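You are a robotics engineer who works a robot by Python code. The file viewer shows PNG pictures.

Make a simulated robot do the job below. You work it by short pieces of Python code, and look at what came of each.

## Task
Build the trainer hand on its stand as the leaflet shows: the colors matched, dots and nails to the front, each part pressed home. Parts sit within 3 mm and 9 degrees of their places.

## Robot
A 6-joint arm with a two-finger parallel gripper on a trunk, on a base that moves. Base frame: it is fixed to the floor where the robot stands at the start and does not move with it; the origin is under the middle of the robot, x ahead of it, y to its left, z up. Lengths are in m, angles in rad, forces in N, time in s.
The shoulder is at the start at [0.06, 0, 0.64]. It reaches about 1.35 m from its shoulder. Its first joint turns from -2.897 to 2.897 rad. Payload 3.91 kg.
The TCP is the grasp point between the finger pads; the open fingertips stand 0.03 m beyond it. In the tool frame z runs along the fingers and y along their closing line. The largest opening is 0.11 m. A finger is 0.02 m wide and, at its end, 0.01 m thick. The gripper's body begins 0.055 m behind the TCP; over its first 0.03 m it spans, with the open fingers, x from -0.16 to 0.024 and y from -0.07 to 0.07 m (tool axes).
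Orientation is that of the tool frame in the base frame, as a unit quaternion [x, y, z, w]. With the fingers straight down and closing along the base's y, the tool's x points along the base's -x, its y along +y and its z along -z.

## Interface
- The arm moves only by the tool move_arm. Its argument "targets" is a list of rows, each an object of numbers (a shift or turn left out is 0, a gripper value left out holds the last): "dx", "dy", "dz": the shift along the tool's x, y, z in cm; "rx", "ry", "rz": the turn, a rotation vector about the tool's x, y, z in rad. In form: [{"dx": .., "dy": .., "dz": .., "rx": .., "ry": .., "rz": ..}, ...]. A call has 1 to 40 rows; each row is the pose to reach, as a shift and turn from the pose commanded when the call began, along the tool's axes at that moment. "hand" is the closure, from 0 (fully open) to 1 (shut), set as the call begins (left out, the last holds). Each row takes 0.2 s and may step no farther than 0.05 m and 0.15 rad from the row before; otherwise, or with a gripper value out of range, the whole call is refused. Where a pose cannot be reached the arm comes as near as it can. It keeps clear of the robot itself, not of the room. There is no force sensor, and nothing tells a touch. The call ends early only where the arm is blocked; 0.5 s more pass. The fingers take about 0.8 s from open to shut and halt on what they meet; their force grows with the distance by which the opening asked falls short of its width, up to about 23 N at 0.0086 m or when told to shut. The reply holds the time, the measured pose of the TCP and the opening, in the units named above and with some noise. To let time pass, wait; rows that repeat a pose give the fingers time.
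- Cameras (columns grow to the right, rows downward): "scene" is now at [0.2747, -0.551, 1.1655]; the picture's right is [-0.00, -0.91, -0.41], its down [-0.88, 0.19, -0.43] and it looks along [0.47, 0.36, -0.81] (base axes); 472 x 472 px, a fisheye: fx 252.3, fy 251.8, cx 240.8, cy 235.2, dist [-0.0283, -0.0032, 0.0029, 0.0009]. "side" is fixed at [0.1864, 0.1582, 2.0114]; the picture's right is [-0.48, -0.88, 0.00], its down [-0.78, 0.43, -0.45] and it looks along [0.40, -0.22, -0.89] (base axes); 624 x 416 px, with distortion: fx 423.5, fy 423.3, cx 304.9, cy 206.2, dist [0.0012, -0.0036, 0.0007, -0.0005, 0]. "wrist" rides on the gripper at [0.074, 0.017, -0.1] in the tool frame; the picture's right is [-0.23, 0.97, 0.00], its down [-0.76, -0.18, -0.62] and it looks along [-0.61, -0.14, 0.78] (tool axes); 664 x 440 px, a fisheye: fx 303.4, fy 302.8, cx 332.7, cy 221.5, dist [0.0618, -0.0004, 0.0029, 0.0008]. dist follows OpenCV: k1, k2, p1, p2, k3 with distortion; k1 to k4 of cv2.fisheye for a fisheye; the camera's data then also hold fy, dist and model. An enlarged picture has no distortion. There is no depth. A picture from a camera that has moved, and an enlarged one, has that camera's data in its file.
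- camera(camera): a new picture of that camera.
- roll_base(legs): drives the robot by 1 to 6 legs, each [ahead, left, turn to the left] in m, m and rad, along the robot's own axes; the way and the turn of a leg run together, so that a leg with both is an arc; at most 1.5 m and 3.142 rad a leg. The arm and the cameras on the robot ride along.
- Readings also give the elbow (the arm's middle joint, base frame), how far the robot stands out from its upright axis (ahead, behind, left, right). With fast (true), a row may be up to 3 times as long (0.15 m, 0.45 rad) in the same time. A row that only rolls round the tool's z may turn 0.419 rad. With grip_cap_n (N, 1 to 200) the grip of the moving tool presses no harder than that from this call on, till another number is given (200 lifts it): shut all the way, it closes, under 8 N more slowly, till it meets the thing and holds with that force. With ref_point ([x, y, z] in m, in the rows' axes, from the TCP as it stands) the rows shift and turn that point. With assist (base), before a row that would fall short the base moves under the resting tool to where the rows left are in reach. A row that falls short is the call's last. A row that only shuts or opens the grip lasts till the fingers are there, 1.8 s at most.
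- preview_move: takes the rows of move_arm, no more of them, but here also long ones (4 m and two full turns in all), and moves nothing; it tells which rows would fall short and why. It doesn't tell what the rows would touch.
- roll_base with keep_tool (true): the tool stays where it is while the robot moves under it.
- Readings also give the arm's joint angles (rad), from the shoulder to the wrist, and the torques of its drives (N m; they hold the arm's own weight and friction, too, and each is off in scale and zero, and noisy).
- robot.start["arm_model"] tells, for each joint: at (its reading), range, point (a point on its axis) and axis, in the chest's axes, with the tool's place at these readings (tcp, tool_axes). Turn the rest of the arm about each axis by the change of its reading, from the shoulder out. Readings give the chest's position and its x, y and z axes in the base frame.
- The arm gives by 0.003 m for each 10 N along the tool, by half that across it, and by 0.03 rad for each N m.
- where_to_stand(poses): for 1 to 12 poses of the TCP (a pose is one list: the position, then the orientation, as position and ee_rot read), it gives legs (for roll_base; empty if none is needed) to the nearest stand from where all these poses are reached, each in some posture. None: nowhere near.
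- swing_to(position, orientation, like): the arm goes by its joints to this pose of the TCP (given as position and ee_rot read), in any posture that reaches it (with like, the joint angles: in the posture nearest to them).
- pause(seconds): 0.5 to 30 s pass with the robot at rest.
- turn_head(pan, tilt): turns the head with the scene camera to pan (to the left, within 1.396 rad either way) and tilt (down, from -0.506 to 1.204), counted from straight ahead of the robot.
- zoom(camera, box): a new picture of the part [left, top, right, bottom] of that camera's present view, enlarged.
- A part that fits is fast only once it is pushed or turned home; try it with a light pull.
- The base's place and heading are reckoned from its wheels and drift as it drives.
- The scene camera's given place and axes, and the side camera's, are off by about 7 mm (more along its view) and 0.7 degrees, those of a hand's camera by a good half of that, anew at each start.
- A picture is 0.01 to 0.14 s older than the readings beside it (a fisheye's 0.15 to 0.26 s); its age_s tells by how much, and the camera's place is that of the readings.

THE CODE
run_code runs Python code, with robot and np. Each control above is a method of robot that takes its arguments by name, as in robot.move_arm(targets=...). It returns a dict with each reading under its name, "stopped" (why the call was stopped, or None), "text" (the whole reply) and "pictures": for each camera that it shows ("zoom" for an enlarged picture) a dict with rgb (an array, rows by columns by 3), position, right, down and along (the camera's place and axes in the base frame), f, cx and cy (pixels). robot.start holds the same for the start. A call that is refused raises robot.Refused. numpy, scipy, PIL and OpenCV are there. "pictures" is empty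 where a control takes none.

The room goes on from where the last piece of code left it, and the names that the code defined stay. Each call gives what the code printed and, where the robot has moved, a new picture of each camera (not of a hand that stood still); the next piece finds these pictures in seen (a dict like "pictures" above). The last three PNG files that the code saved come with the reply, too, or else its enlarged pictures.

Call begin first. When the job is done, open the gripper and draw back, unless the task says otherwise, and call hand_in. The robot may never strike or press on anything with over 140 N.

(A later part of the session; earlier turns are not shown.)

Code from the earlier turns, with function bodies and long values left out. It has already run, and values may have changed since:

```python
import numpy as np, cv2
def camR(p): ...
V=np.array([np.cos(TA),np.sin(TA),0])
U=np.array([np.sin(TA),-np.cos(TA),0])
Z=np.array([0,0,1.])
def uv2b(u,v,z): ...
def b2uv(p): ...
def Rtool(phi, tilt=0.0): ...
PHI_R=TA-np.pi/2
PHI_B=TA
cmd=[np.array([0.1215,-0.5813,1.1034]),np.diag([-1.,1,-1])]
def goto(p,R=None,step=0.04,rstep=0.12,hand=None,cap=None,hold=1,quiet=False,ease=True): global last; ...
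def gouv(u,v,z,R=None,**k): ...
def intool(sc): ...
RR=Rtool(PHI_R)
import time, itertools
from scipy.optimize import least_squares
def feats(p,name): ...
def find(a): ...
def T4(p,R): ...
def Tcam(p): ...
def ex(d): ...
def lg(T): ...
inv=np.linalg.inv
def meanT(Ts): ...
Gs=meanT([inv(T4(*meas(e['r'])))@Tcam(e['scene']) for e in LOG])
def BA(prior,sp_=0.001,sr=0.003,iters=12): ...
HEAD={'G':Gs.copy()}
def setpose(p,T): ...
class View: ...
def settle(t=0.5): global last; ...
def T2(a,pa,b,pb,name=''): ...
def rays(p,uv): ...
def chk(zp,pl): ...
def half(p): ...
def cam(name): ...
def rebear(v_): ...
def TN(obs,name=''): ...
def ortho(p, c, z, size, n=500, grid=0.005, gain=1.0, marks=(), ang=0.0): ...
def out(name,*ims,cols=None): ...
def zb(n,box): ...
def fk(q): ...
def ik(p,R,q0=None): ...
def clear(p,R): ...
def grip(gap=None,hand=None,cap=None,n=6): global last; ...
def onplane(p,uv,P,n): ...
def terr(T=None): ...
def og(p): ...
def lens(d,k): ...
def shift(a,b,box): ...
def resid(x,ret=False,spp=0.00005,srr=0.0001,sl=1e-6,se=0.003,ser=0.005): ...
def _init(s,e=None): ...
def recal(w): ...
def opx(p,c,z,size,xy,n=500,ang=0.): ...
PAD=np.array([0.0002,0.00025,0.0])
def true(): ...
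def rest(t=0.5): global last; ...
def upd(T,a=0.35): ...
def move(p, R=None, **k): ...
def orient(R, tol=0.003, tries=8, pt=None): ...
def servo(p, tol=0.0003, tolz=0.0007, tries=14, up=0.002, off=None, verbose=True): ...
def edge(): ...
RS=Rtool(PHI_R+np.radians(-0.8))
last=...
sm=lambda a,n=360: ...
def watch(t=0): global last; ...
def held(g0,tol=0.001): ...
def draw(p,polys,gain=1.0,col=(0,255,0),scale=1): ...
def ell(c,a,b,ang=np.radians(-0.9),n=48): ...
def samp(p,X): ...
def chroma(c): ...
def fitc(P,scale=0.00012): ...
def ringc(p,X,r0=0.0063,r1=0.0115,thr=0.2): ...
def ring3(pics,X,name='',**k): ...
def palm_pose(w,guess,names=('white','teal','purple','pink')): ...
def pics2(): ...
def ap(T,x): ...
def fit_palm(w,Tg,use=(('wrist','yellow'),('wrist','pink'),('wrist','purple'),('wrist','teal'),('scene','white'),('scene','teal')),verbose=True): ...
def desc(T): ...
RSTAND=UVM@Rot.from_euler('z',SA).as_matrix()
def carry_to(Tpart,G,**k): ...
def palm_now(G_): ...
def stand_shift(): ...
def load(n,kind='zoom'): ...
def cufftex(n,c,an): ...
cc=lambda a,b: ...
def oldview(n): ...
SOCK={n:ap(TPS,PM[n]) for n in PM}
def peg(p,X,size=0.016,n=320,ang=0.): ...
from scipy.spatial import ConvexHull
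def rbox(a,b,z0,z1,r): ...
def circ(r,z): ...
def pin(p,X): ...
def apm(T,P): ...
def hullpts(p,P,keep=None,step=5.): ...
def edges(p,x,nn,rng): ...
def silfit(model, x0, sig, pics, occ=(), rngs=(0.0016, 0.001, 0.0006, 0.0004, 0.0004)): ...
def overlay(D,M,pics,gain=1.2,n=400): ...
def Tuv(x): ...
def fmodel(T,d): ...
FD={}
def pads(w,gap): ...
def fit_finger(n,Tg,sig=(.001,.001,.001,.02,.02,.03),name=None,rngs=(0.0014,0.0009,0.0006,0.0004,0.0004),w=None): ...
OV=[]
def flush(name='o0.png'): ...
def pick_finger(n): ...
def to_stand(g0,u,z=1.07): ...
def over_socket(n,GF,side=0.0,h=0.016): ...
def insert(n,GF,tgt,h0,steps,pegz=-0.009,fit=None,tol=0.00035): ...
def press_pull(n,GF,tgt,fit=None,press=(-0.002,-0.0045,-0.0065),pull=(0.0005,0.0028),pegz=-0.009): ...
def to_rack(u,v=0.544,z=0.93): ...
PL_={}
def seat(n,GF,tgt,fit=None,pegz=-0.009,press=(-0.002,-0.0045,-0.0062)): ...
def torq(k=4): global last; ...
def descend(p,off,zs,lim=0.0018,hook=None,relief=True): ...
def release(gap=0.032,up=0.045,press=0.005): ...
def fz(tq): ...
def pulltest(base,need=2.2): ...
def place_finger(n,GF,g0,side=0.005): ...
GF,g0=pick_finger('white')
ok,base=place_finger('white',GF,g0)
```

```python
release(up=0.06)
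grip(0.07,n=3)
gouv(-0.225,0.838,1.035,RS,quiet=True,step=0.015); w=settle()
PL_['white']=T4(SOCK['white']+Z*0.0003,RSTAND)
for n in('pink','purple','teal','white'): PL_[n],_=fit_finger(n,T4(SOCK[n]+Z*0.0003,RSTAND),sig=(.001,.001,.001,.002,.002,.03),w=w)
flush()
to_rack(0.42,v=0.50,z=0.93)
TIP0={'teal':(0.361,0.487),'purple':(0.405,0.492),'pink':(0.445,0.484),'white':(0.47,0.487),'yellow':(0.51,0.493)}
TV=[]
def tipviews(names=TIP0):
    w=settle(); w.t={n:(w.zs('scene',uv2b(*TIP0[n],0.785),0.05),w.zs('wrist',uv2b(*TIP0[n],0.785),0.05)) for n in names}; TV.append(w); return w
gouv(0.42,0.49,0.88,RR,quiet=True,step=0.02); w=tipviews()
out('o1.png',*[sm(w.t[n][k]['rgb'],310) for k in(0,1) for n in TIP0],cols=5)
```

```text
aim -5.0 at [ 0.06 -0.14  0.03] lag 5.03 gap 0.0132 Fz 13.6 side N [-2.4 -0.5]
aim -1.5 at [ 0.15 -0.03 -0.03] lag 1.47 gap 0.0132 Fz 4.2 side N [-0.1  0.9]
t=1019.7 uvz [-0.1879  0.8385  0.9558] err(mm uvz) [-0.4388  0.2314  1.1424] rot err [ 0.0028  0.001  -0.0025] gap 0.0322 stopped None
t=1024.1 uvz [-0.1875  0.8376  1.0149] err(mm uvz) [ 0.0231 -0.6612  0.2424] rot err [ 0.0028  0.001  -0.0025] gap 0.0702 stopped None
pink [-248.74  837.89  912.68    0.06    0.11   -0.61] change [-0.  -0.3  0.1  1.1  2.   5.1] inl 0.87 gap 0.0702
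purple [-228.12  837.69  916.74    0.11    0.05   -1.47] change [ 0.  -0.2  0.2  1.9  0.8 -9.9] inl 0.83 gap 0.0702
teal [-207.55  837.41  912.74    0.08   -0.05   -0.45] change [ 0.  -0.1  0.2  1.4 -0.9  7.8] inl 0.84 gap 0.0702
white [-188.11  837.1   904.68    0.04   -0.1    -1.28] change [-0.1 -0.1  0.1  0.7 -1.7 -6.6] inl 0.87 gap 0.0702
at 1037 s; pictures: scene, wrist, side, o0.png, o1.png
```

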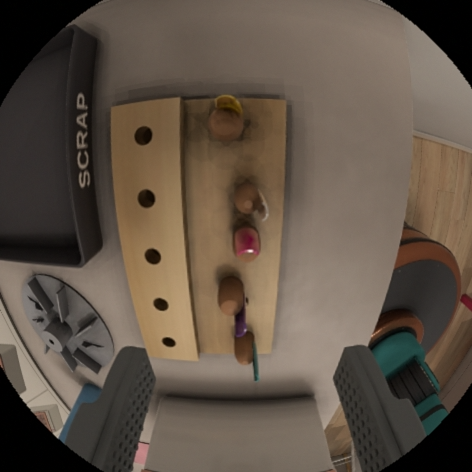

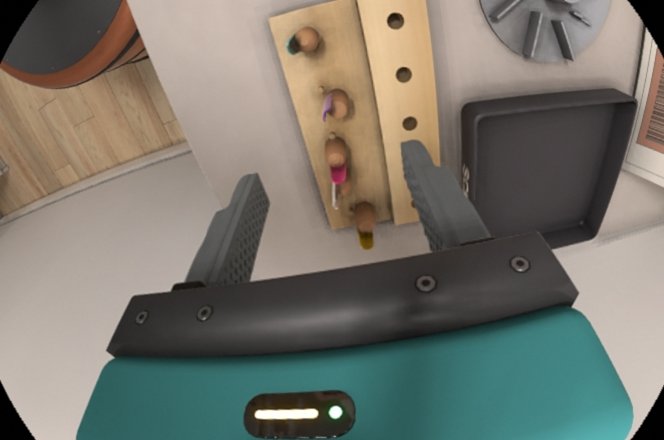

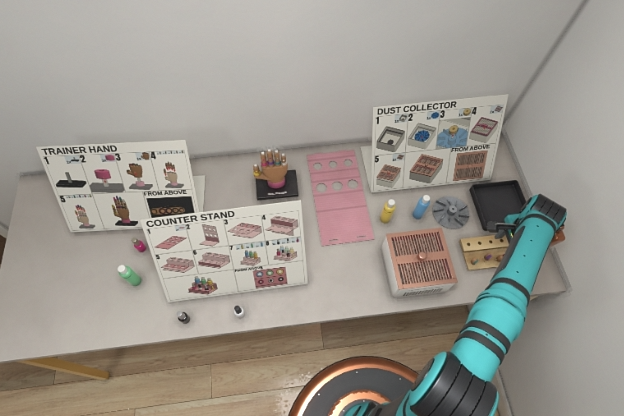

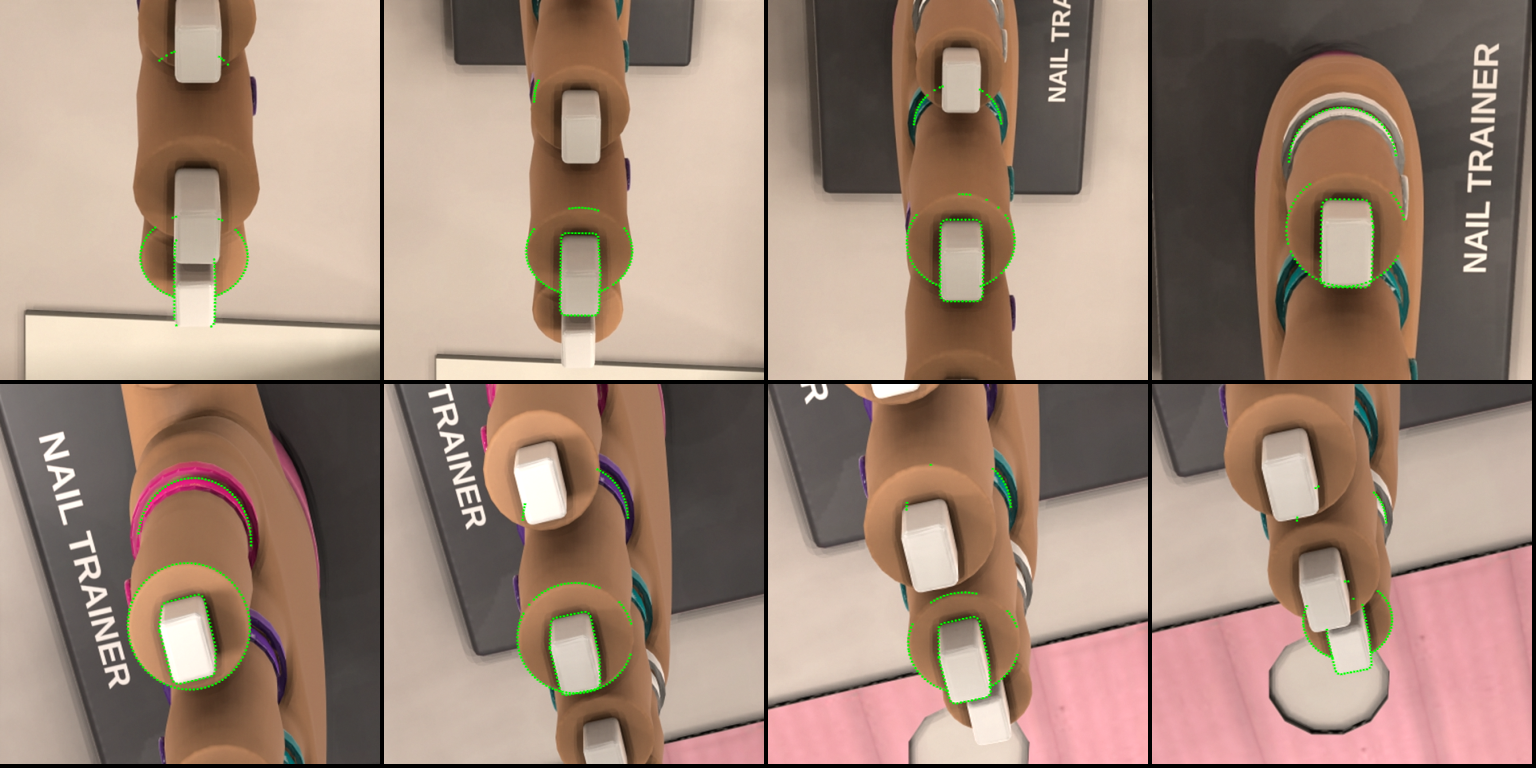

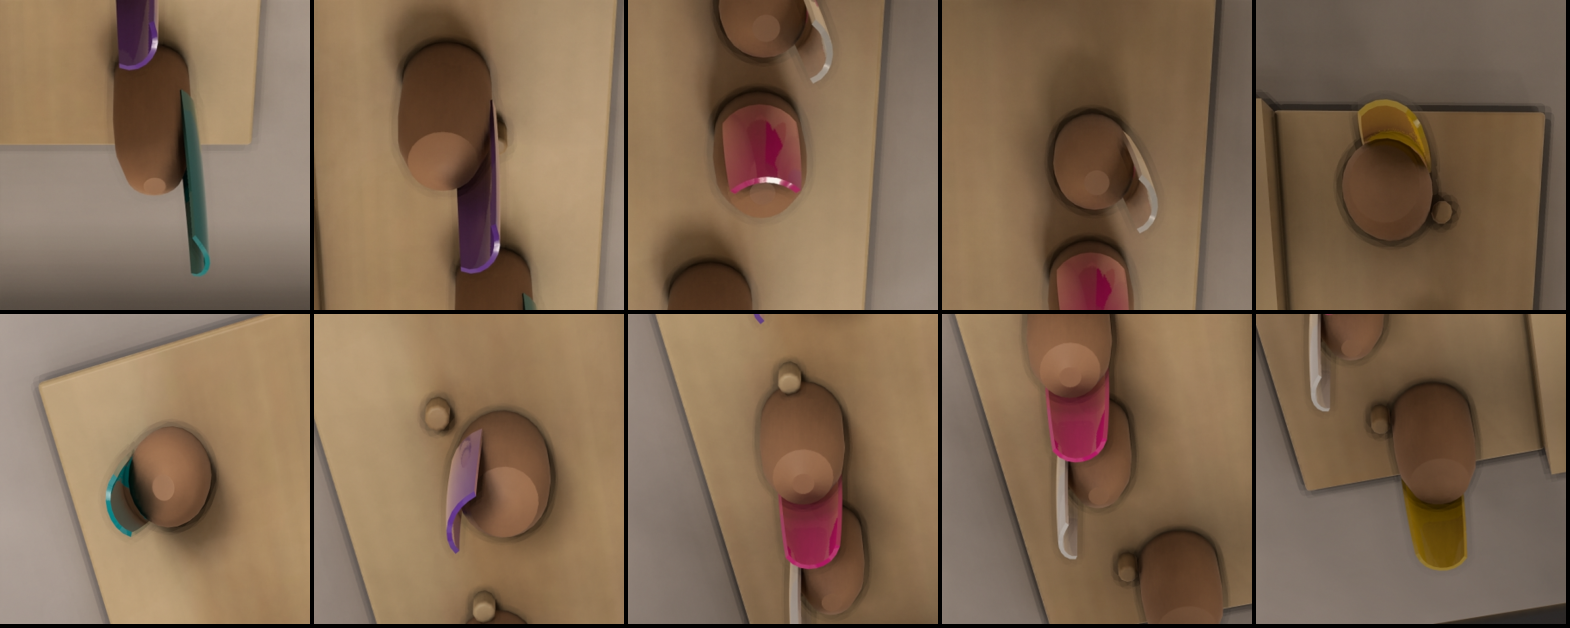

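```python
gouv(0.47,0.485,0.845,RR,quiet=True,step=0.015); w=tipviews()
gouv(0.43,0.49,0.93,quiet=True,step=0.02)
gouv(0.43,0.49,0.93,Rtool(PHI_B),quiet=True)
gouv(0.43,0.49,0.86,quiet=True,step=0.02); w=tipviews()
gouv(0.43,0.43,0.85,quiet=True,step=0.02); w=tipviews()
gouv(0.43,0.43,0.87,quiet=True,step=0.02); gouv(0.43,0.54,0.87,quiet=True,step=0.02); gouv(0.43,0.54,0.84,quiet=True,step=0.015); w=tipviews()
gouv(0.43,0.53,0.89,quiet=True,step=0.015)
out('o0.png',*[sm(TV[1].t[n][k]['rgb'],310) for k in(0,1) for n in TIP0],cols=5)
out('o1.png',*[sm(TV[2].t[n][k]['rgb'],310) for k in(0,1) for n in TIP0],cols=5)
out('o2.png',*([sm(TV[4].t[n][0]['rgb'],310) for n in TIP0]+[sm(TV[3].t[n][1]['rgb'],310) for n in TIP0]),cols=5)
```

```text
at 1058 s; pictures: scene, wrist, side, o0.png, o1.png, o2.png
```

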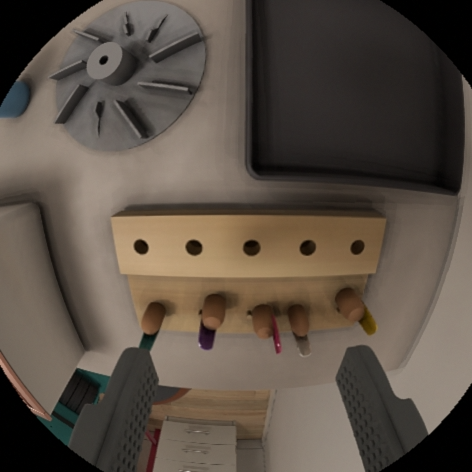

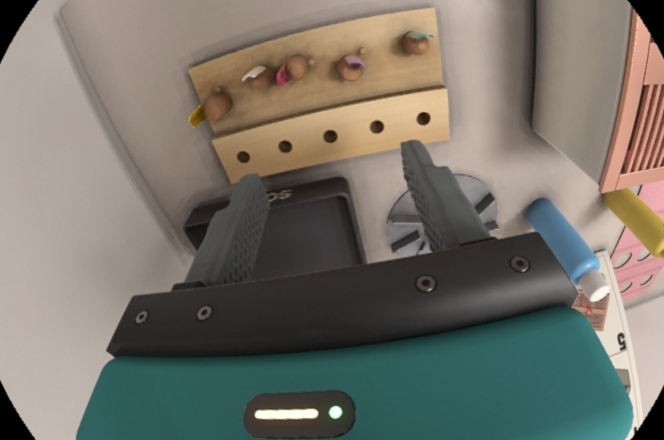

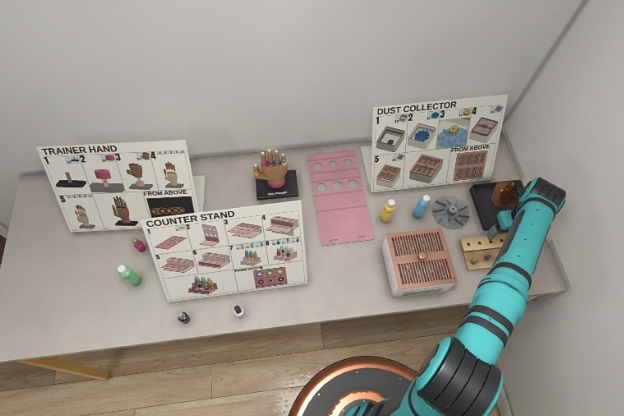

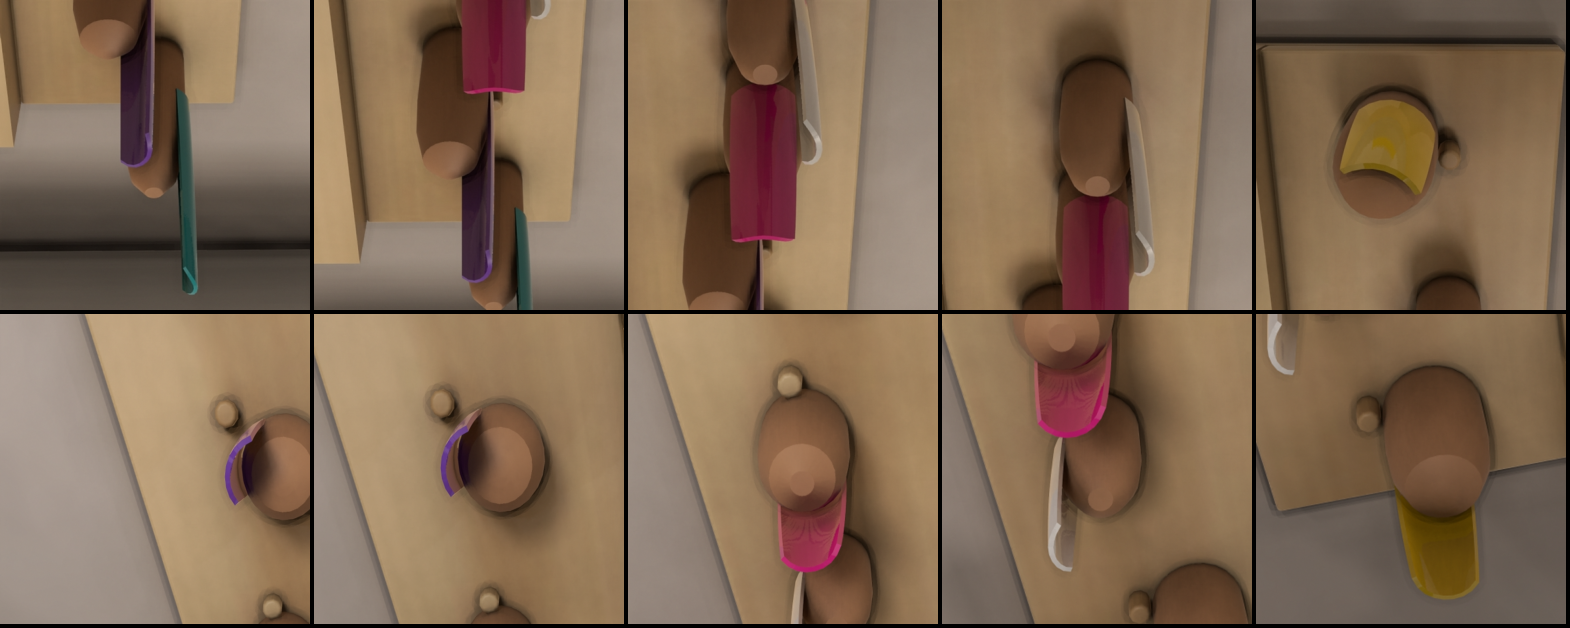

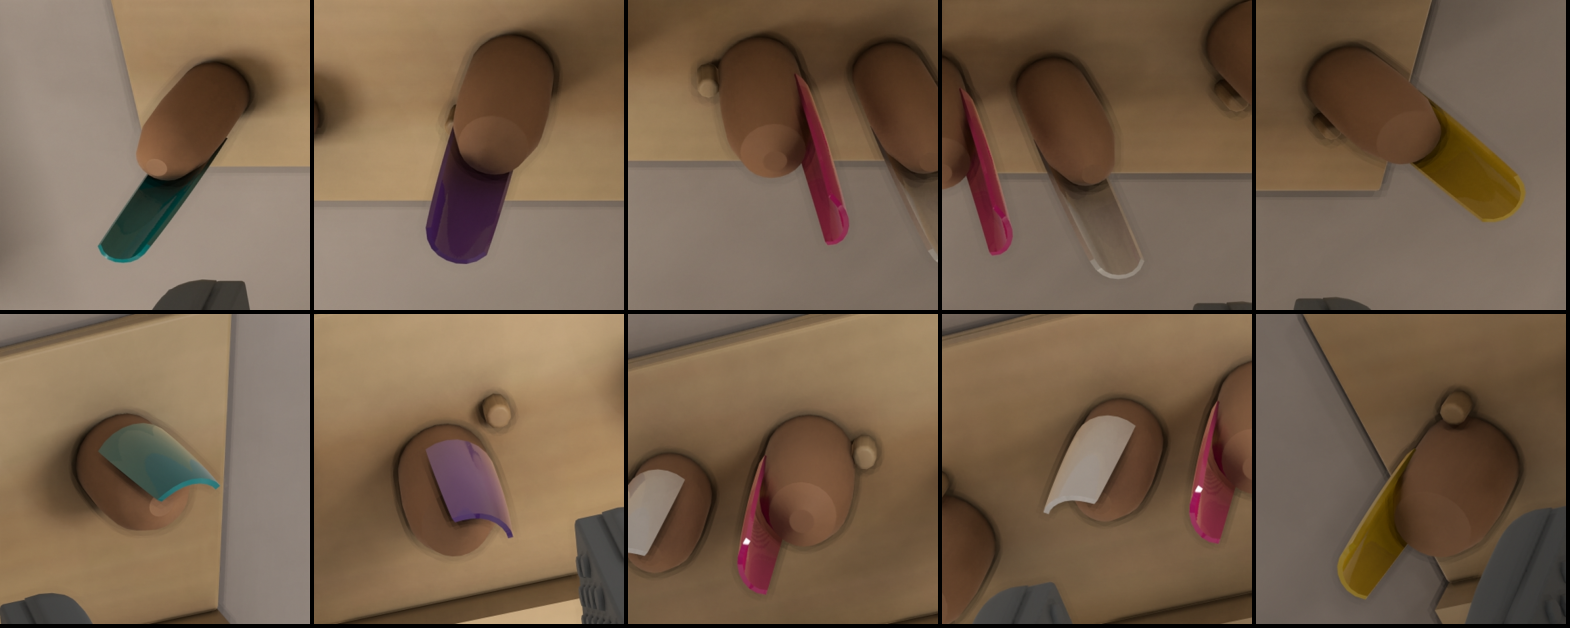

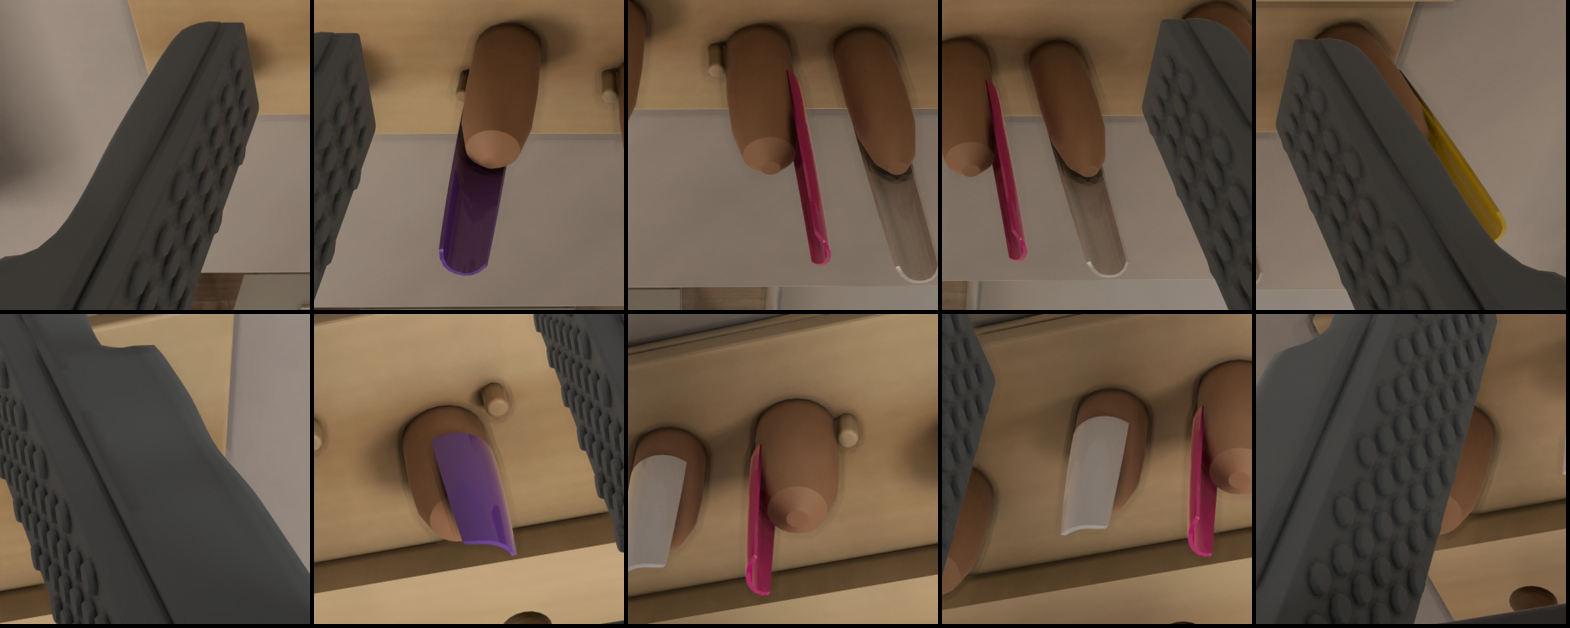

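```python
NC={'teal':(((100,245),(218,172)),((143,255),(161,185))),'purple':(((114,228),(197,222)),((174,253),(141,205))),'pink':(((201,241),(122,243)),((210,203),(139,277))),
    'white':(((150,262),(152,188)),((200,259),(104,199))),'yellow':(((232,219),(85,254)),((259,177),(113,281)))}
INIT={}
for n,(c1,c2) in NC.items():
    s_,w_=TV[2].t[n]; P=[TN([(s_,(np.array(a)+0.5)*472/310-0.5),(w_,(np.array(b)+0.5)*664/310-0.5)],n) for a,b in(c1,c2)]
    d=b2uv(P[1]-P[0]); yaw=np.arctan2(d[1],d[0]); m=b2uv((P[0]+P[1])/2); INIT[n]=(m,yaw,np.hypot(*d[:2])); print('   yaw',np.degrees(yaw),'width',np.hypot(*d[:2])*1000)
ims=[]
for n in NC:
    m,yaw,wd=INIT[n]; c=m[:2]+0.007*np.array([-np.sin(yaw),np.cos(yaw)]); c3=uv2b(c[0],c[1],0.765)
    ey=-np.sin(yaw)*U+np.cos(yaw)*V
    # best side view: elevation in the tip's mid plane
    best=max([(abs((p['position']-c3)@np.cross(ey,Z))/np.linalg.norm(p['position']-c3),i,k) for i,w in enumerate(TV[:3]) for k,p in enumerate(w.t[n])])
    p=TV[best[1]].t[n][best[2]]; ss=np.linspace(-0.015,0.015,300); hh=np.linspace(0.05,-0.01,600)
    im=np.clip(samp(p,c3+ss[None,:,None]*ey+hh[:,None,None]*Z)*1.5,0,255).astype(np.uint8).copy(); ov=im.copy()
    for y in range(0,600,50): cv2.line(ov,(0,y),(300,y),(255,255,255),1)
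    for x in range(0,300,50): cv2.line(ov,(x,0),(x,600),(255,255,255),1)
    ims.append(cv2.addWeighted(im,0.7,ov,0.3,0)); print(n,c,best)
out('o1.png',*ims)
```

```text
teal [356.8 481.4 808.1] [0.1 0.1]
teal [365.4 480.8 809.8] [0.2 0.2]
   yaw -3.517859619062502 width 8.703402119671928
purple [400.5 493.3 808.2] [0.07 0.07]
purple [408.7 488.7 808.1] [0.37 0.37]
   yaw -29.704128311873657 width 9.36872414900049
pink [449.6 485.1 810. ] [0.06 0.06]
pink [449.8 491.5 809.2] [0.74 0.74]
   yaw 88.56899870693148 width 6.444245980361052
white [465.4 481.6 808.5] [0.03 0.03]
white [473.2 481.8 808.1] [0.04 0.04]
   yaw 1.4366054195236477 width 7.800678639885253
yellow [514.4 493.1 810.4] [1.55 1.55]
yellow [516.2 500.9 808.2] [0.32 0.32]
   yaw 76.71141870704288 width 7.993440983288259
teal [0.3615 0.4881] (np.float64(0.8517028799997942), 1, 0)
purple [0.4081 0.4971] (np.float64(0.6968159852240507), 1, 0)
pink [0.4427 0.4885] (np.float64(0.5145270236130823), 2, 0)
white [0.4691 0.4887] (np.float64(0.5556048927802739), 1, 0)
yellow [0.5085 0.4986] (np.float64(0.423030823164028), 2, 1)
at 1058 s; pictures: o1.png
```

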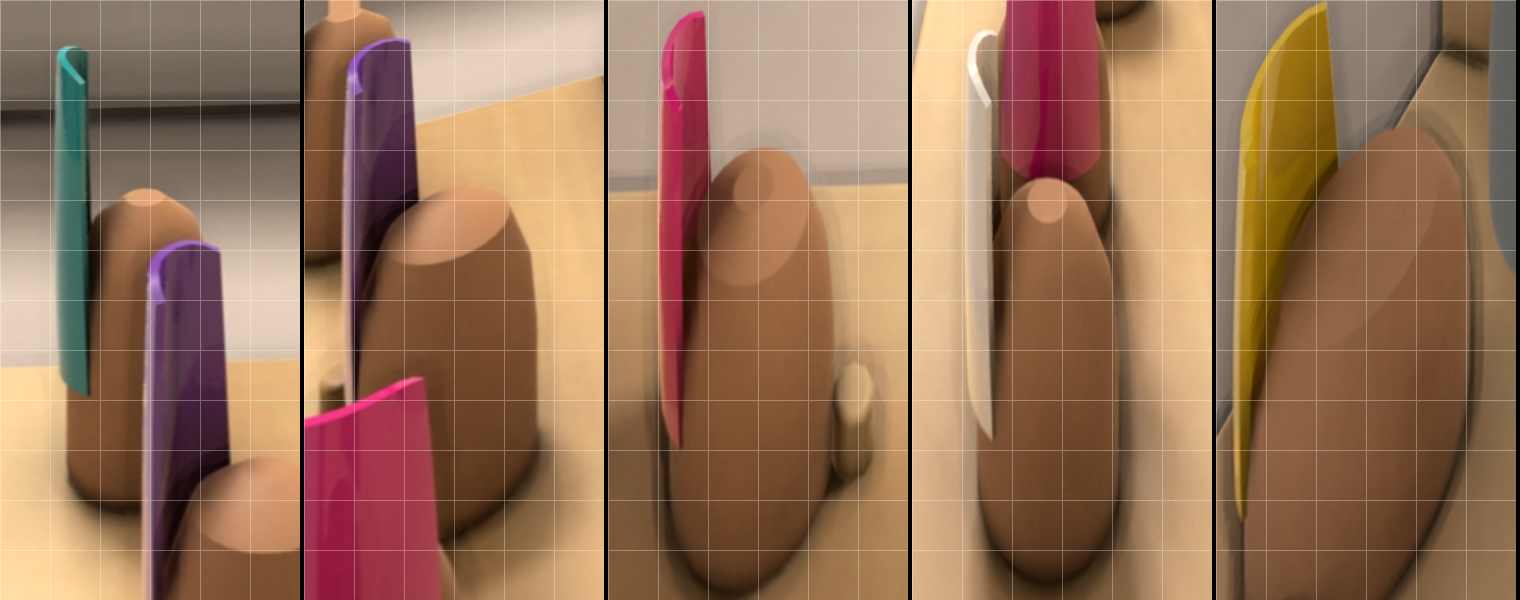

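```python
NA=13; _a=np.linspace(-1,1,NA)
def arc(hw,sag,d,z,t=0.):
    R=(hw*hw+sag*sag)/(2*sag); al=np.arcsin(min(hw/R,0.999))*_a
    return np.c_[(R-t)*np.sin(al),-(d-R)-(R-t)*np.cos(al),np.full(NA,z)]
def tmodel(T,d):
    r0,r1,r2,r3,r4,H,z0,z1,d0,d1,hw0,hw1,s0,s1=d
    body=np.vstack([circ(r0-0.0003,0),circ(r0,0.0005),circ(r1,0.012),circ(r2,0.019),circ(r3,0.0255),circ(r4,H)])
    nail=np.vstack([arc(hw0,s0,d0,z0),arc(hw1,s1,d1,z1),arc(hw0,s0,d0,z0,0.0008),arc(hw1,s1,d1,z1,0.0008)])
    B,N=apm(T,body),apm(T,nail)
    return [(B,None),(N,lambda i,j,a:abs(i%NA-j%NA)<=2 or (i//NA)%2!=(j//NA)%2)]
def silfit_tip(model,x0,sig,pics,occ=(),rngs=(0.0016,0.001,0.0006,0.0004,0.0004),others=()):
    x=np.array(x0,float); x0=x.copy(); sig=np.array(sig,float)
    def hull(p,O): y=pin(p,O); return y[ConvexHull(y).vertices].astype(np.float32)
    for rng in rngs:
        M=model(x); D=[]; cb=M[0][0].mean(0); fr_=M[1][0].mean(0)-cb; fr_[2]=0; fr_/=np.linalg.norm(fr_)
        for p in pics:
            vd=p['position']-cb; oc=[hull(p,O) for O in occ]+[hull(p,O) for O in others if np.linalg.norm((O.mean(0)-p['position'])[:2])<np.linalg.norm(vd[:2]) and ((O-p['position'])@camR(p)[:,2]).min()>0.01]
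            vd/=np.linalg.norm(vd)
            for m,(P,keep) in enumerate(M):
                sc=p['f']/((P.mean(0)-p['position'])@camR(p)[:,2]); h=hullpts(p,P,keep,max(3,0.0007*sc))
                if not len(h): continue
                i,j,a,nn=h[:,0].astype(int),h[:,1].astype(int),h[:,2:3],h[:,3:]; Q=P[i]*(1-a)+P[j]*a; y=pin(p,Q)
                d,st=edges(p,y,nn,max(4,rng*sc)); ok=st>0.06
                for O in oc: ok&=np.array([cv2.pointPolygonTest(O,(float(u_),float(v_)),True)<-3 for u_,v_ in y])
                O=hull(p,M[1-m][0]); ins=np.array([cv2.pointPolygonTest(O,(float(u_),float(v_)),True)>-2 for u_,v_ in y])
                if m==0: ok&=~ins
                elif vd@fr_<0.15: ok&=~ins|(Q[:,2]>M[0][0][:,2].max())
                D.append((p,m,i[ok],j[ok],a[ok],nn[ok],(y+d[:,None]*nn)[ok],sc))
        def f(x):
            M=model(x); return np.concatenate([((pin(p,M[m][0][i]*(1-a)+M[m][0][j]*a)-e)*nn).sum(1)/sc/0.0001 for p,m,i,j,a,nn,e,sc in D if len(i)])
        cs=max(1.,rng/0.0004)
        s=least_squares(lambda y:np.r_[(lambda r:np.sign(r)*cs*np.sqrt(np.log1p((r/cs)**2)))(f(x0+y*sig))*0.5,y],(x-x0)/sig,max_nfev=25); x=x0+s.x*sig
    r=f(x); return x,float(np.mean(np.abs(r)<1.5)),D
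TD={};TT={}
for n,(c,yaw) in dict(teal=((0.3612,0.4882),0),purple=((0.4072,0.4972),-28),pink=((0.4425,0.4882),88),white=((0.4693,0.488),0),yellow=((0.5075,0.4985),72)).items():
    r=FD[n][1]; TD[n]=np.array([r,r,r-0.0003,r*0.72,r*0.27,0.030,0.012,0.0435,r+0.0013,r+0.0013,r*0.72,r*0.62,0.0028,0.002]); TT[n]=Tuv([c[0],c[1],0.765,0,0,np.radians(yaw)])
t0=time.time()
for rep in range(2):
    ims=[]
    for n in TD:
        pics=[p for w in TV[:3] for p in w.t[n]]+([TV[4].t[n][0],TV[3].t[n][1]] if n in('purple','pink','white') else [])
        oth=[P for k in TD if k!=n for P,_ in tmodel(TT[k],TD[k])]
        md=lambda x:tmodel(TT[n]@ex([x[0],x[1],x[2],0,0,x[3]]),x[4:])
        x,inl,D=silfit_tip(md,np.r_[0,0,0,0,TD[n]],[.002,.002,.001,.15]+[.0004,.0006,.0006,.001,.001,.002,.002,.002,.001,.001,.001,.001,.0007,.0007],pics,others=oth,rngs=(0.002,0.0012,0.0007) if rep==0 else (0.0008,0.0005,0.0004))
        ims+=overlay(D,md(x),[pics[k] for k in(0,3,4,5)],n=300,gain=1.4)
        TT[n]=TT[n]@ex([x[0],x[1],x[2],0,0,x[3]]); TD[n]=x[4:]; print(n,desc(TT[n]),(TD[n]*1000).round(1),'%.2f'%inl,round(time.time()-t0))
out('o1.png',*[ims[4*i+k] for k in range(4) for i in range(5)],cols=5)
```

```text
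teal [360.98 487.61 767.32  -0.     0.     1.75] [ 7.8  7.7  7.2  4.8  2.  27.8 10.9 42.   8.6  8.7  6.2  4.4  2.9  2.5] 0.71 2
purple [407.81 496.62 767.44  -0.     0.   -30.14] [ 8.2  8.3  7.7  5.4  1.9 27.7 11.2 41.9  9.3  9.3  6.7  5.   3.5  2.6] 0.74 3
pink [443.22 487.47 767.43  -0.     0.    90.97] [ 8.   8.   7.5  5.2  1.7 27.8 11.4 41.4  8.8  9.   6.6  5.   2.7  2.3] 0.72 4
white [469.23 487.26 767.36  -0.     0.    -1.47] [ 7.   7.1  6.6  4.3  1.7 28.4 11.2 41.1  8.2  8.2  5.7  4.2  2.9  2.4] 0.71 6
yellow [508.39 498.39 767.68  -0.     0.    71.99] [ 9.   9.   8.3  5.9  2.1 29.2 11.5 41.4 10.3  9.6  7.2  5.3  3.7  2.2] 0.68 7
teal [361.02 487.6  767.33  -0.     0.     1.42] [ 7.7  7.7  7.2  4.9  2.  27.8 11.  42.   8.7  8.7  6.1  4.7  2.9  2.2] 0.77 8
purple [407.82 496.6  767.47  -0.     0.   -30.17] [ 8.2  8.3  7.7  5.4  1.9 27.7 11.2 41.8  9.3  9.2  6.7  5.   3.5  2.5] 0.77 9
pink [443.24 487.47 767.43  -0.     0.    90.93] [ 8.   8.   7.6  5.2  1.7 27.8 11.4 41.3  8.8  9.   6.7  5.   2.6  2.3] 0.75 10
white [469.24 487.27 767.37  -0.     0.    -1.53] [ 7.   7.1  6.6  4.3  1.7 28.3 11.3 41.1  8.2  8.2  5.6  4.2  3.   2.3] 0.77 12
yellow [508.38 498.38 767.76  -0.     0.    72.28] [ 9.   9.   8.3  5.9  2.1 29.2  8.9 41.2  9.4  9.7  7.5  5.4  3.4  2.2] 0.74 13
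at 1058 s; pictures: o1.png
```

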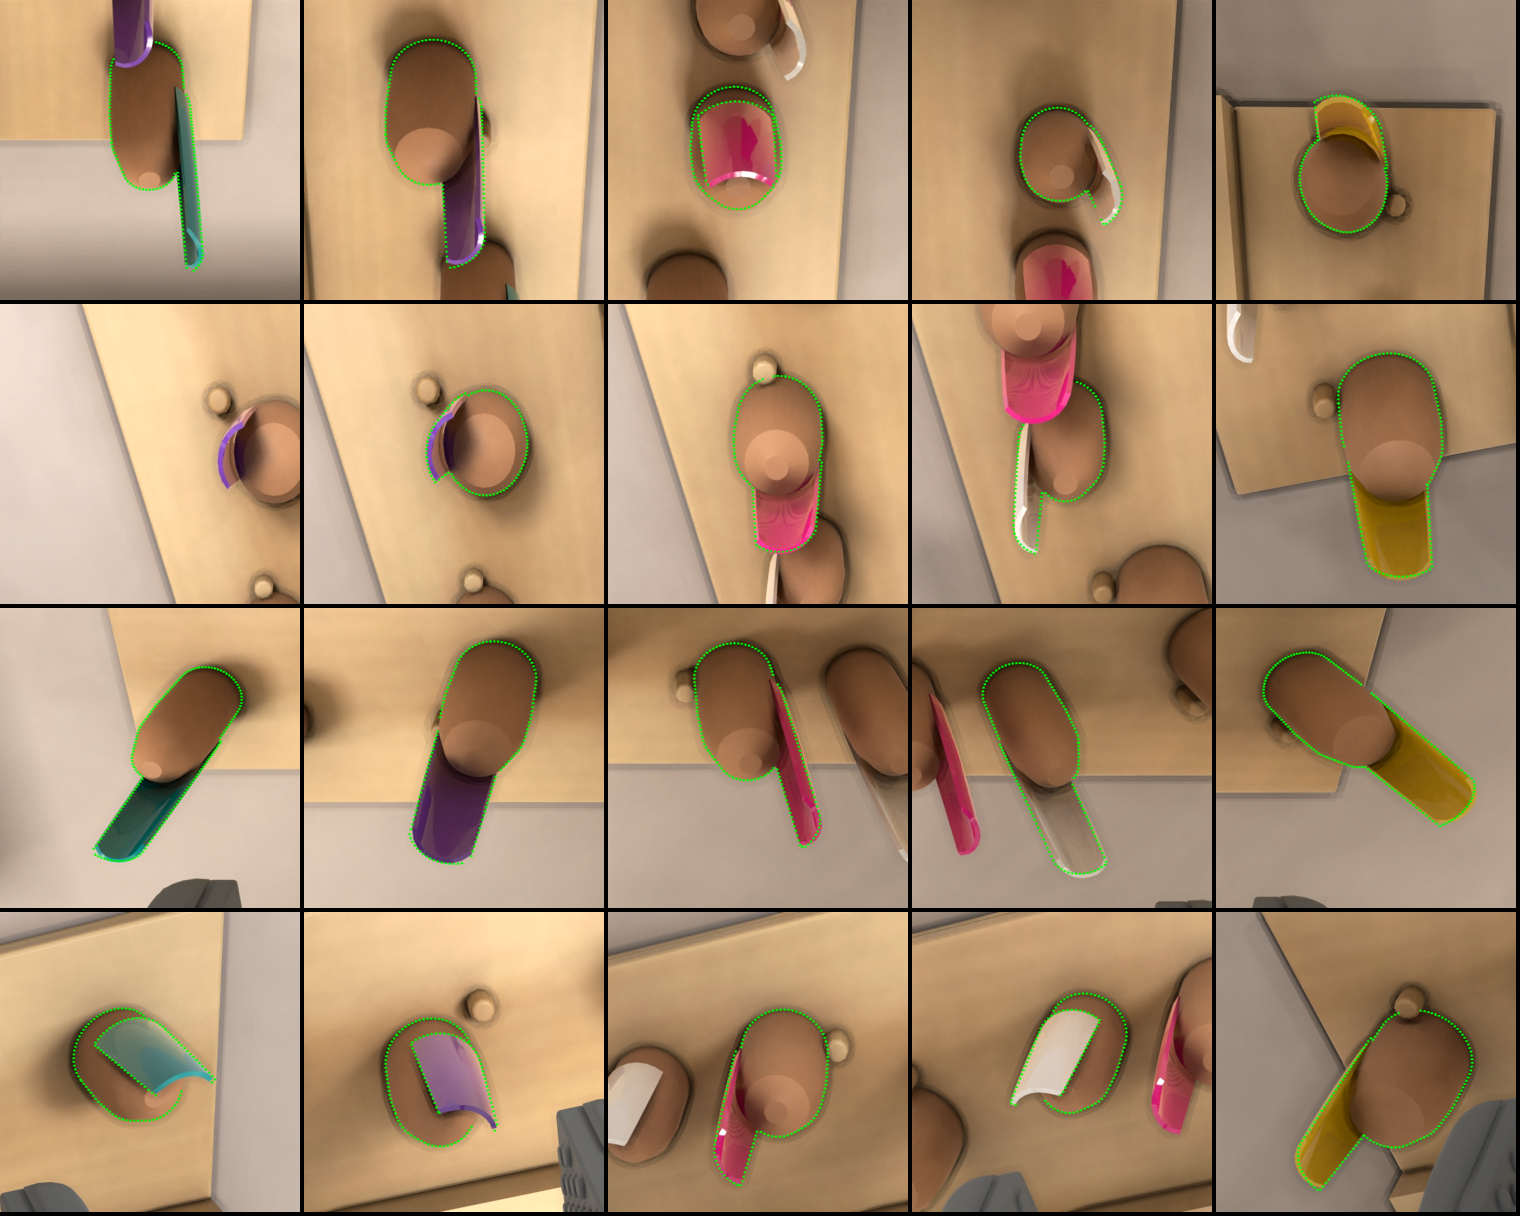

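```python
TD['yellow'][[6,8,9,10]]=[0.0112,0.0100,0.0099,0.0073]
LEFT=set(TD)
def fit_tip(n,Tg,sig=(.001,.001,.001,.02,.02,.04),rngs=(0.0012,0.0008,0.0005,0.0004),w=None,others=None,cams=('scene','wrist')):
    w=w or View(); c=ap(Tg,[0,0,0.02]); pics=[w.zs(k,c,0.052 if k=='scene' else 0.042) for k in cams]
    S_=T4([0,0,0.018],np.eye(3)); pose=lambda x:Tg@S_@ex(x)@inv(S_); md=lambda x:tmodel(pose(x),TD[n])
    if others is None: others=[P for k in LEFT if k!=n for P,_ in tmodel(TT[k],TD[k])] if b2uv(w.pos)[0]>0.2 else []
    x,inl,D=silfit_tip(md,np.zeros(6),sig,pics,occ=pads(w,last['finger_gap']),rngs=rngs,others=others); T=pose(x)
    print(n,desc(T),'change',(x*1000).round(1),'inl %.2f'%inl,'gap',last['finger_gap'])
    o=overlay(D,md(x),pics,gain=1.5,n=380); OV.extend(o if len(o)==2 else o*2); return T,inv(w.T)@T
def yaw_of(T): return np.radians(desc(T)[5])
def pick_tip(n,zg=0.012,cap=12):
    T0=TT[n]; R=Rtool(PHI_R+yaw_of(T0)); yo=-(TD[n][8]-TD[n][1])/2; G=ap(T0,[0,yo,zg]); o=PAD+[0,0,0.03]
    q=b2uv(G); gouv(q[0],q[1],0.89,R,quiet=True,step=0.02,rstep=0.1); grip(0.029,n=4)
    move(G+Z*0.072,step=0.015); T=orient(R,tol=0.004)
    Tf,_=fit_tip(n,T0,sig=(.0005,.0005,.0003,.001,.001,.015)); G=ap(Tf,[0,yo,zg])
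    servo(G+Z*0.036,off=o,tol=0.001,tolz=0.002)
    move(G+Z*0.035,step=0.005)
    servo(G,off=o,tol=0.0005,tolz=0.0006,tries=12)
    grip(hand=1,cap=cap,n=8); g0=last['finger_gap']; rest()
    Tf,GF=fit_tip(n,Tf,sig=(.001,.001,.0005,.03,.03,.05))
    goto(cmd[0]+Z*0.013,step=0.002,quiet=True); T=rest(); held(g0); LEFT.discard(n)
    Tf,GF=fit_tip(n,T@GF); return GF,g0
GF,g0=pick_tip('yellow'); flush()
```

```text
t=1062.2 uvz [0.5093 0.4972 0.8918] err(mm uvz) [ 0.4493 -1.0589  1.8   ] rot err [0.0032 0.0031 0.0038] gap 0.0293 stopped None
orient 0 [-2.2  3.4  3.4]
yellow [508.47 498.41 767.74  -0.01  -0.02  71.37] change [  0.1  -0.1  -0.   -0.4   0.1 -15.8] inl 0.70 gap 0.0293
servo 0 err uvz [-0.79 -0.52  0.08]
servo 1 err uvz [ 0.08 -0.28  0.27]
t=1072.3 uvz [0.5072 0.4991 0.8104] err(mm uvz) [-2.2261  0.8991  1.9449] rot err [-0.0056  0.002   0.0019] gap 0.0177 stopped None
yellow [508.29 498.89 767.64  -0.46  -1.4   72.17] change [  0.4   0.8  -0.1 -25.2  -0.   14. ] inl 0.75 gap 0.0177
yellow [508.88 498.7  780.01   0.22  -1.74  73.  ] change [ -0.3   0.    0.6  -1.8 -13.2  14.1] inl 0.89 gap 0.0177
at 1075 s; pictures: scene, wrist, side, o0.png
```

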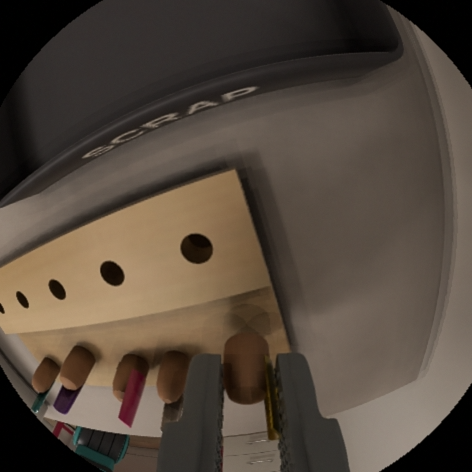

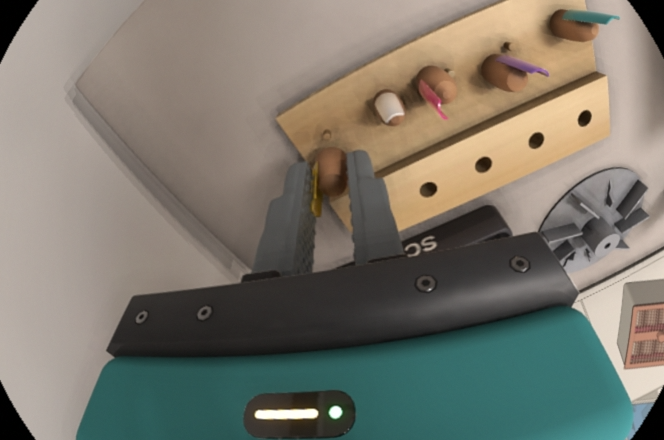

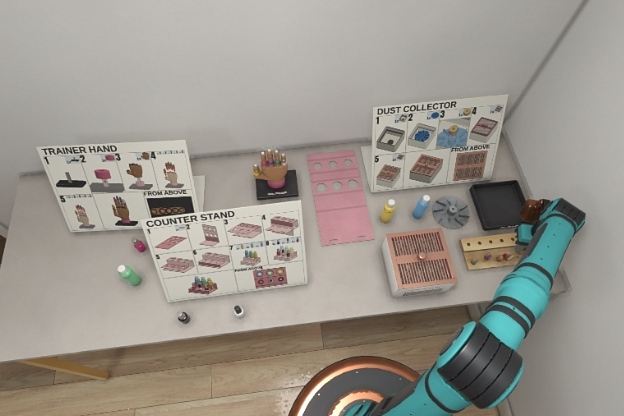

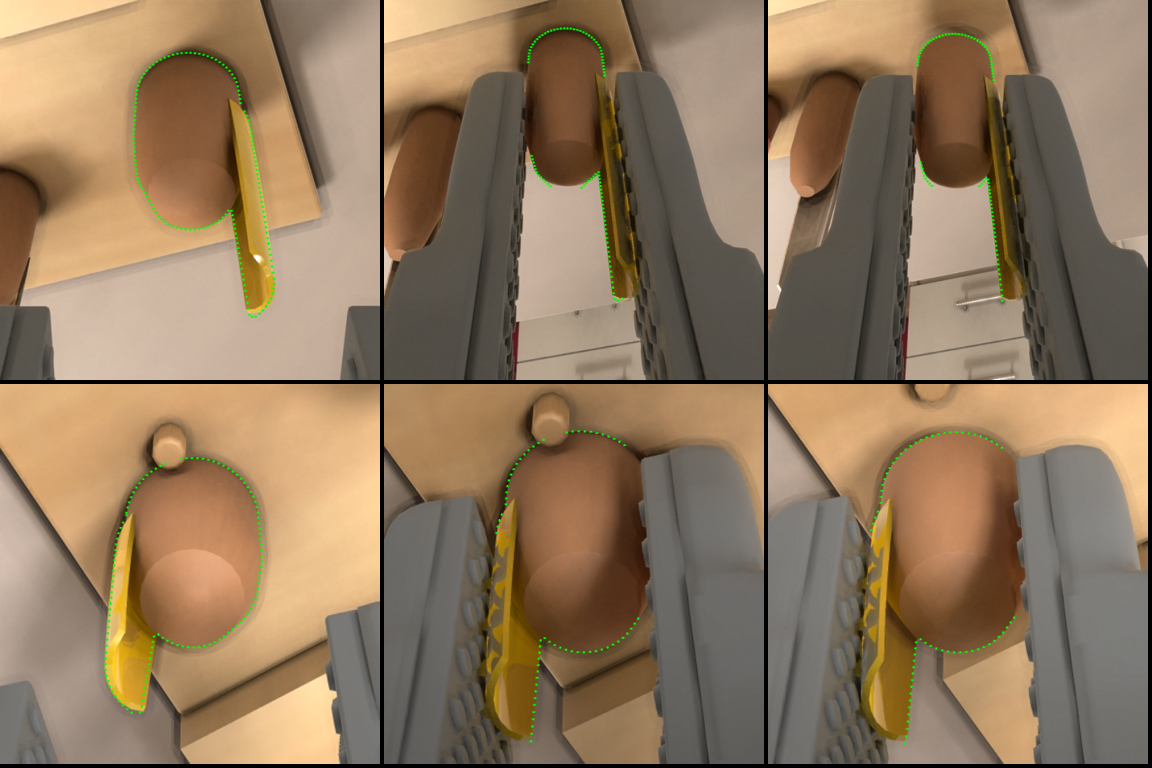

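```python
def tip_to_stand(n,GF,g0,side):
    goto(cmd[0]+Z*0.05,step=0.008,quiet=True); held(g0)
    q=b2uv(cmd[0]); gouv(min(q[0],0.47),0.52,q[2]+0.01,RS,step=0.008,rstep=0.06,quiet=True); held(g0)
    seatp=ap(PL_[n],[0,0,FD[n][0]])
    to_stand(g0,b2uv(seatp)[0]+side,1.09); T=rest(); upd(T,0.8)
    Tf,GF=fit_tip(n,T@GF); Tf,GF=fit_tip(n,Tf)
    Rt=(T4(seatp,RSTAND)@inv(GF))[:3,:3]; goto(cmd[0],Rt,quiet=True); T=orient(Rt,tol=0.004)
    Tf,GF=fit_tip(n,T@GF); return GF
GF=tip_to_stand('yellow',GF,g0,-0.006); flush()
w=View(); PL_['yellow'],_=fit_finger('yellow',PL_['yellow'],sig=(.0005,.0005,.0005,.002,.002,.02),w=w); flush('o1.png')
```

```text
yellow [-282.96  837.49 1048.15   -1.72   -0.77   -0.22] change [-0.1  0.   0.  -7.8 -5.2  0.3] inl 0.83 gap 0.0176
yellow [-282.96  837.5  1048.17   -1.72   -0.81   -0.17] change [-0.   0.   0.  -0.  -0.7  0.9] inl 0.83 gap 0.0176
orient 0 [-1.2 -4.   2.1]
yellow [-283.59  838.55 1048.03   -0.11   -0.01   -0.94] change [ 0.1 -0.  -0.1 -0.8  3.7 -2.9] inl 0.81 gap 0.0176
yellow [-276.3   838.16  862.65    0.25    0.35   -0.98] change [-0.  -0.5  0.1 -0.1 -1.6  3.6] inl 0.79 gap 0.0176
at 1103 s; pictures: scene, wrist, side, o0.png, o1.png
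```

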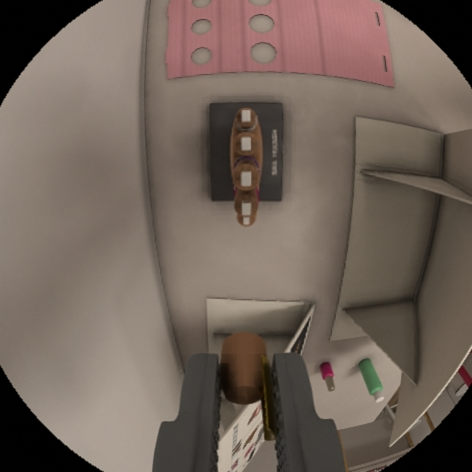

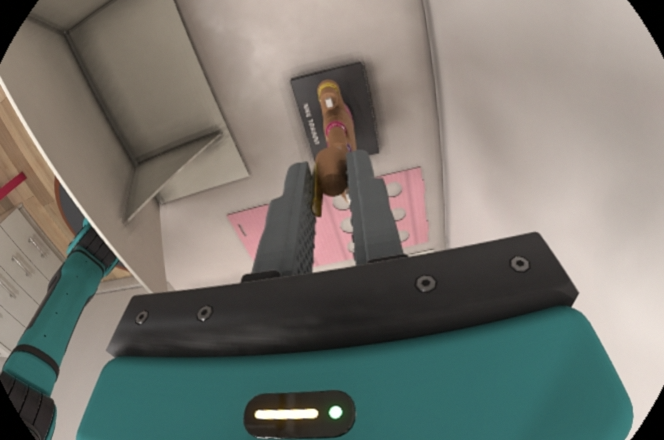

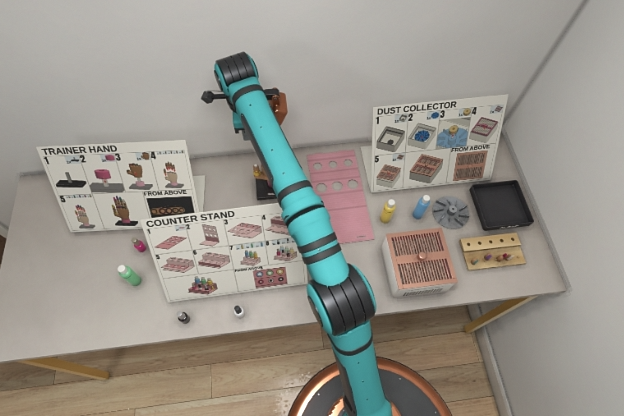

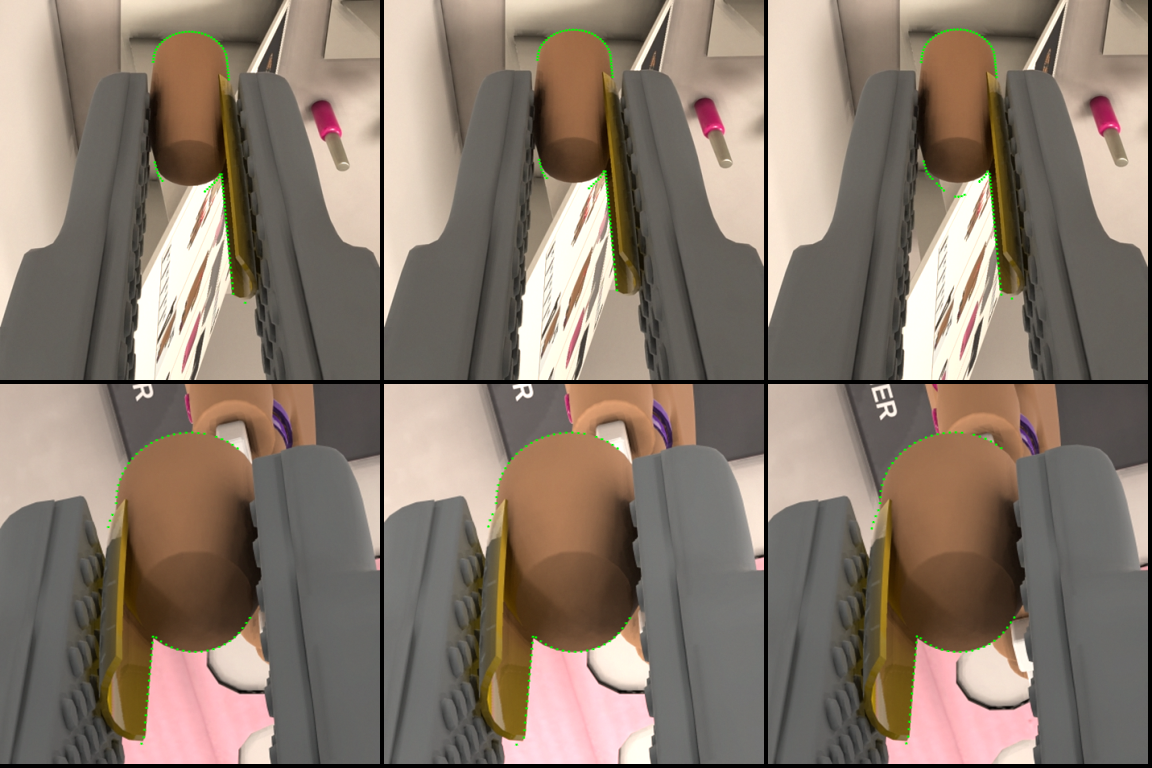

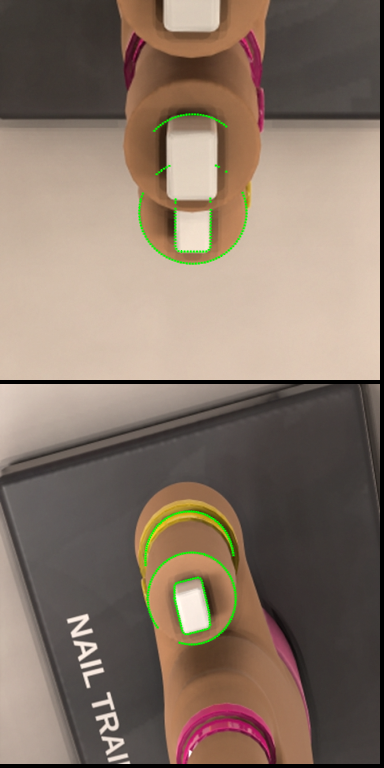

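```python
def head(pan,tilt):
    global last
    T=rest(); last=robot.turn_head(pan=pan,tilt=tilt); p0=np.array(last['position']); last=robot.pause(seconds=0.5)
    Gn=inv(T)@Tcam(cam('scene')); print('head',last['head pan, tilt'],last['stopped'],Gn[:3,3],'vs first',(lg(inv(Gs)@Gn)*1000).round(2)); HEAD['G']=Gn
seatp=ap(PL_['yellow'],[0,0,FD['yellow'][0]])
q=b2uv(cmd[0]); gouv(q[0]-0.012,q[1],0.995,step=0.008,quiet=True); T=rest(); upd(T,0.6)
Tf,GF=fit_tip('yellow',T@GF)
PL_['yellow'],_=fit_finger('yellow',PL_['yellow'],sig=(.0005,.0005,.0002,.002,.002,.02)); print(b2uv(ap(PL_['yellow'],[0,0,0.032]))*1000)
wa=cam('wrist'); head(0,-0.48); wb=cam('wrist'); print(shift(wa,wb,(280,20,400,130)),(wa['position']-wb['position'])*1000)
flush()
```

```text
yellow [-294.52  839.81  952.78   -0.23    0.32   -1.44] change [ 0.2 -0.  -0.3 -2.2  5.9 -8.7] inl 0.69 gap 0.0176
yellow [-276.48  838.34  862.84    0.27    0.39   -0.94] change [-0.2  0.2  0.2  0.3  0.6  0.8] inl 0.81 gap 0.0176
[-276.258   838.1935  894.8421]
head [0.0, -0.48] None [-0.1524  0.0002 -0.0543] vs first [ -0.04 -64.28 -50.33 829.44   0.07   0.  ]
(1.0, array([0.05, 0.01], dtype=float32)) [0. 0. 0.]
at 1109 s; pictures: scene, wrist, side, o0.png
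```

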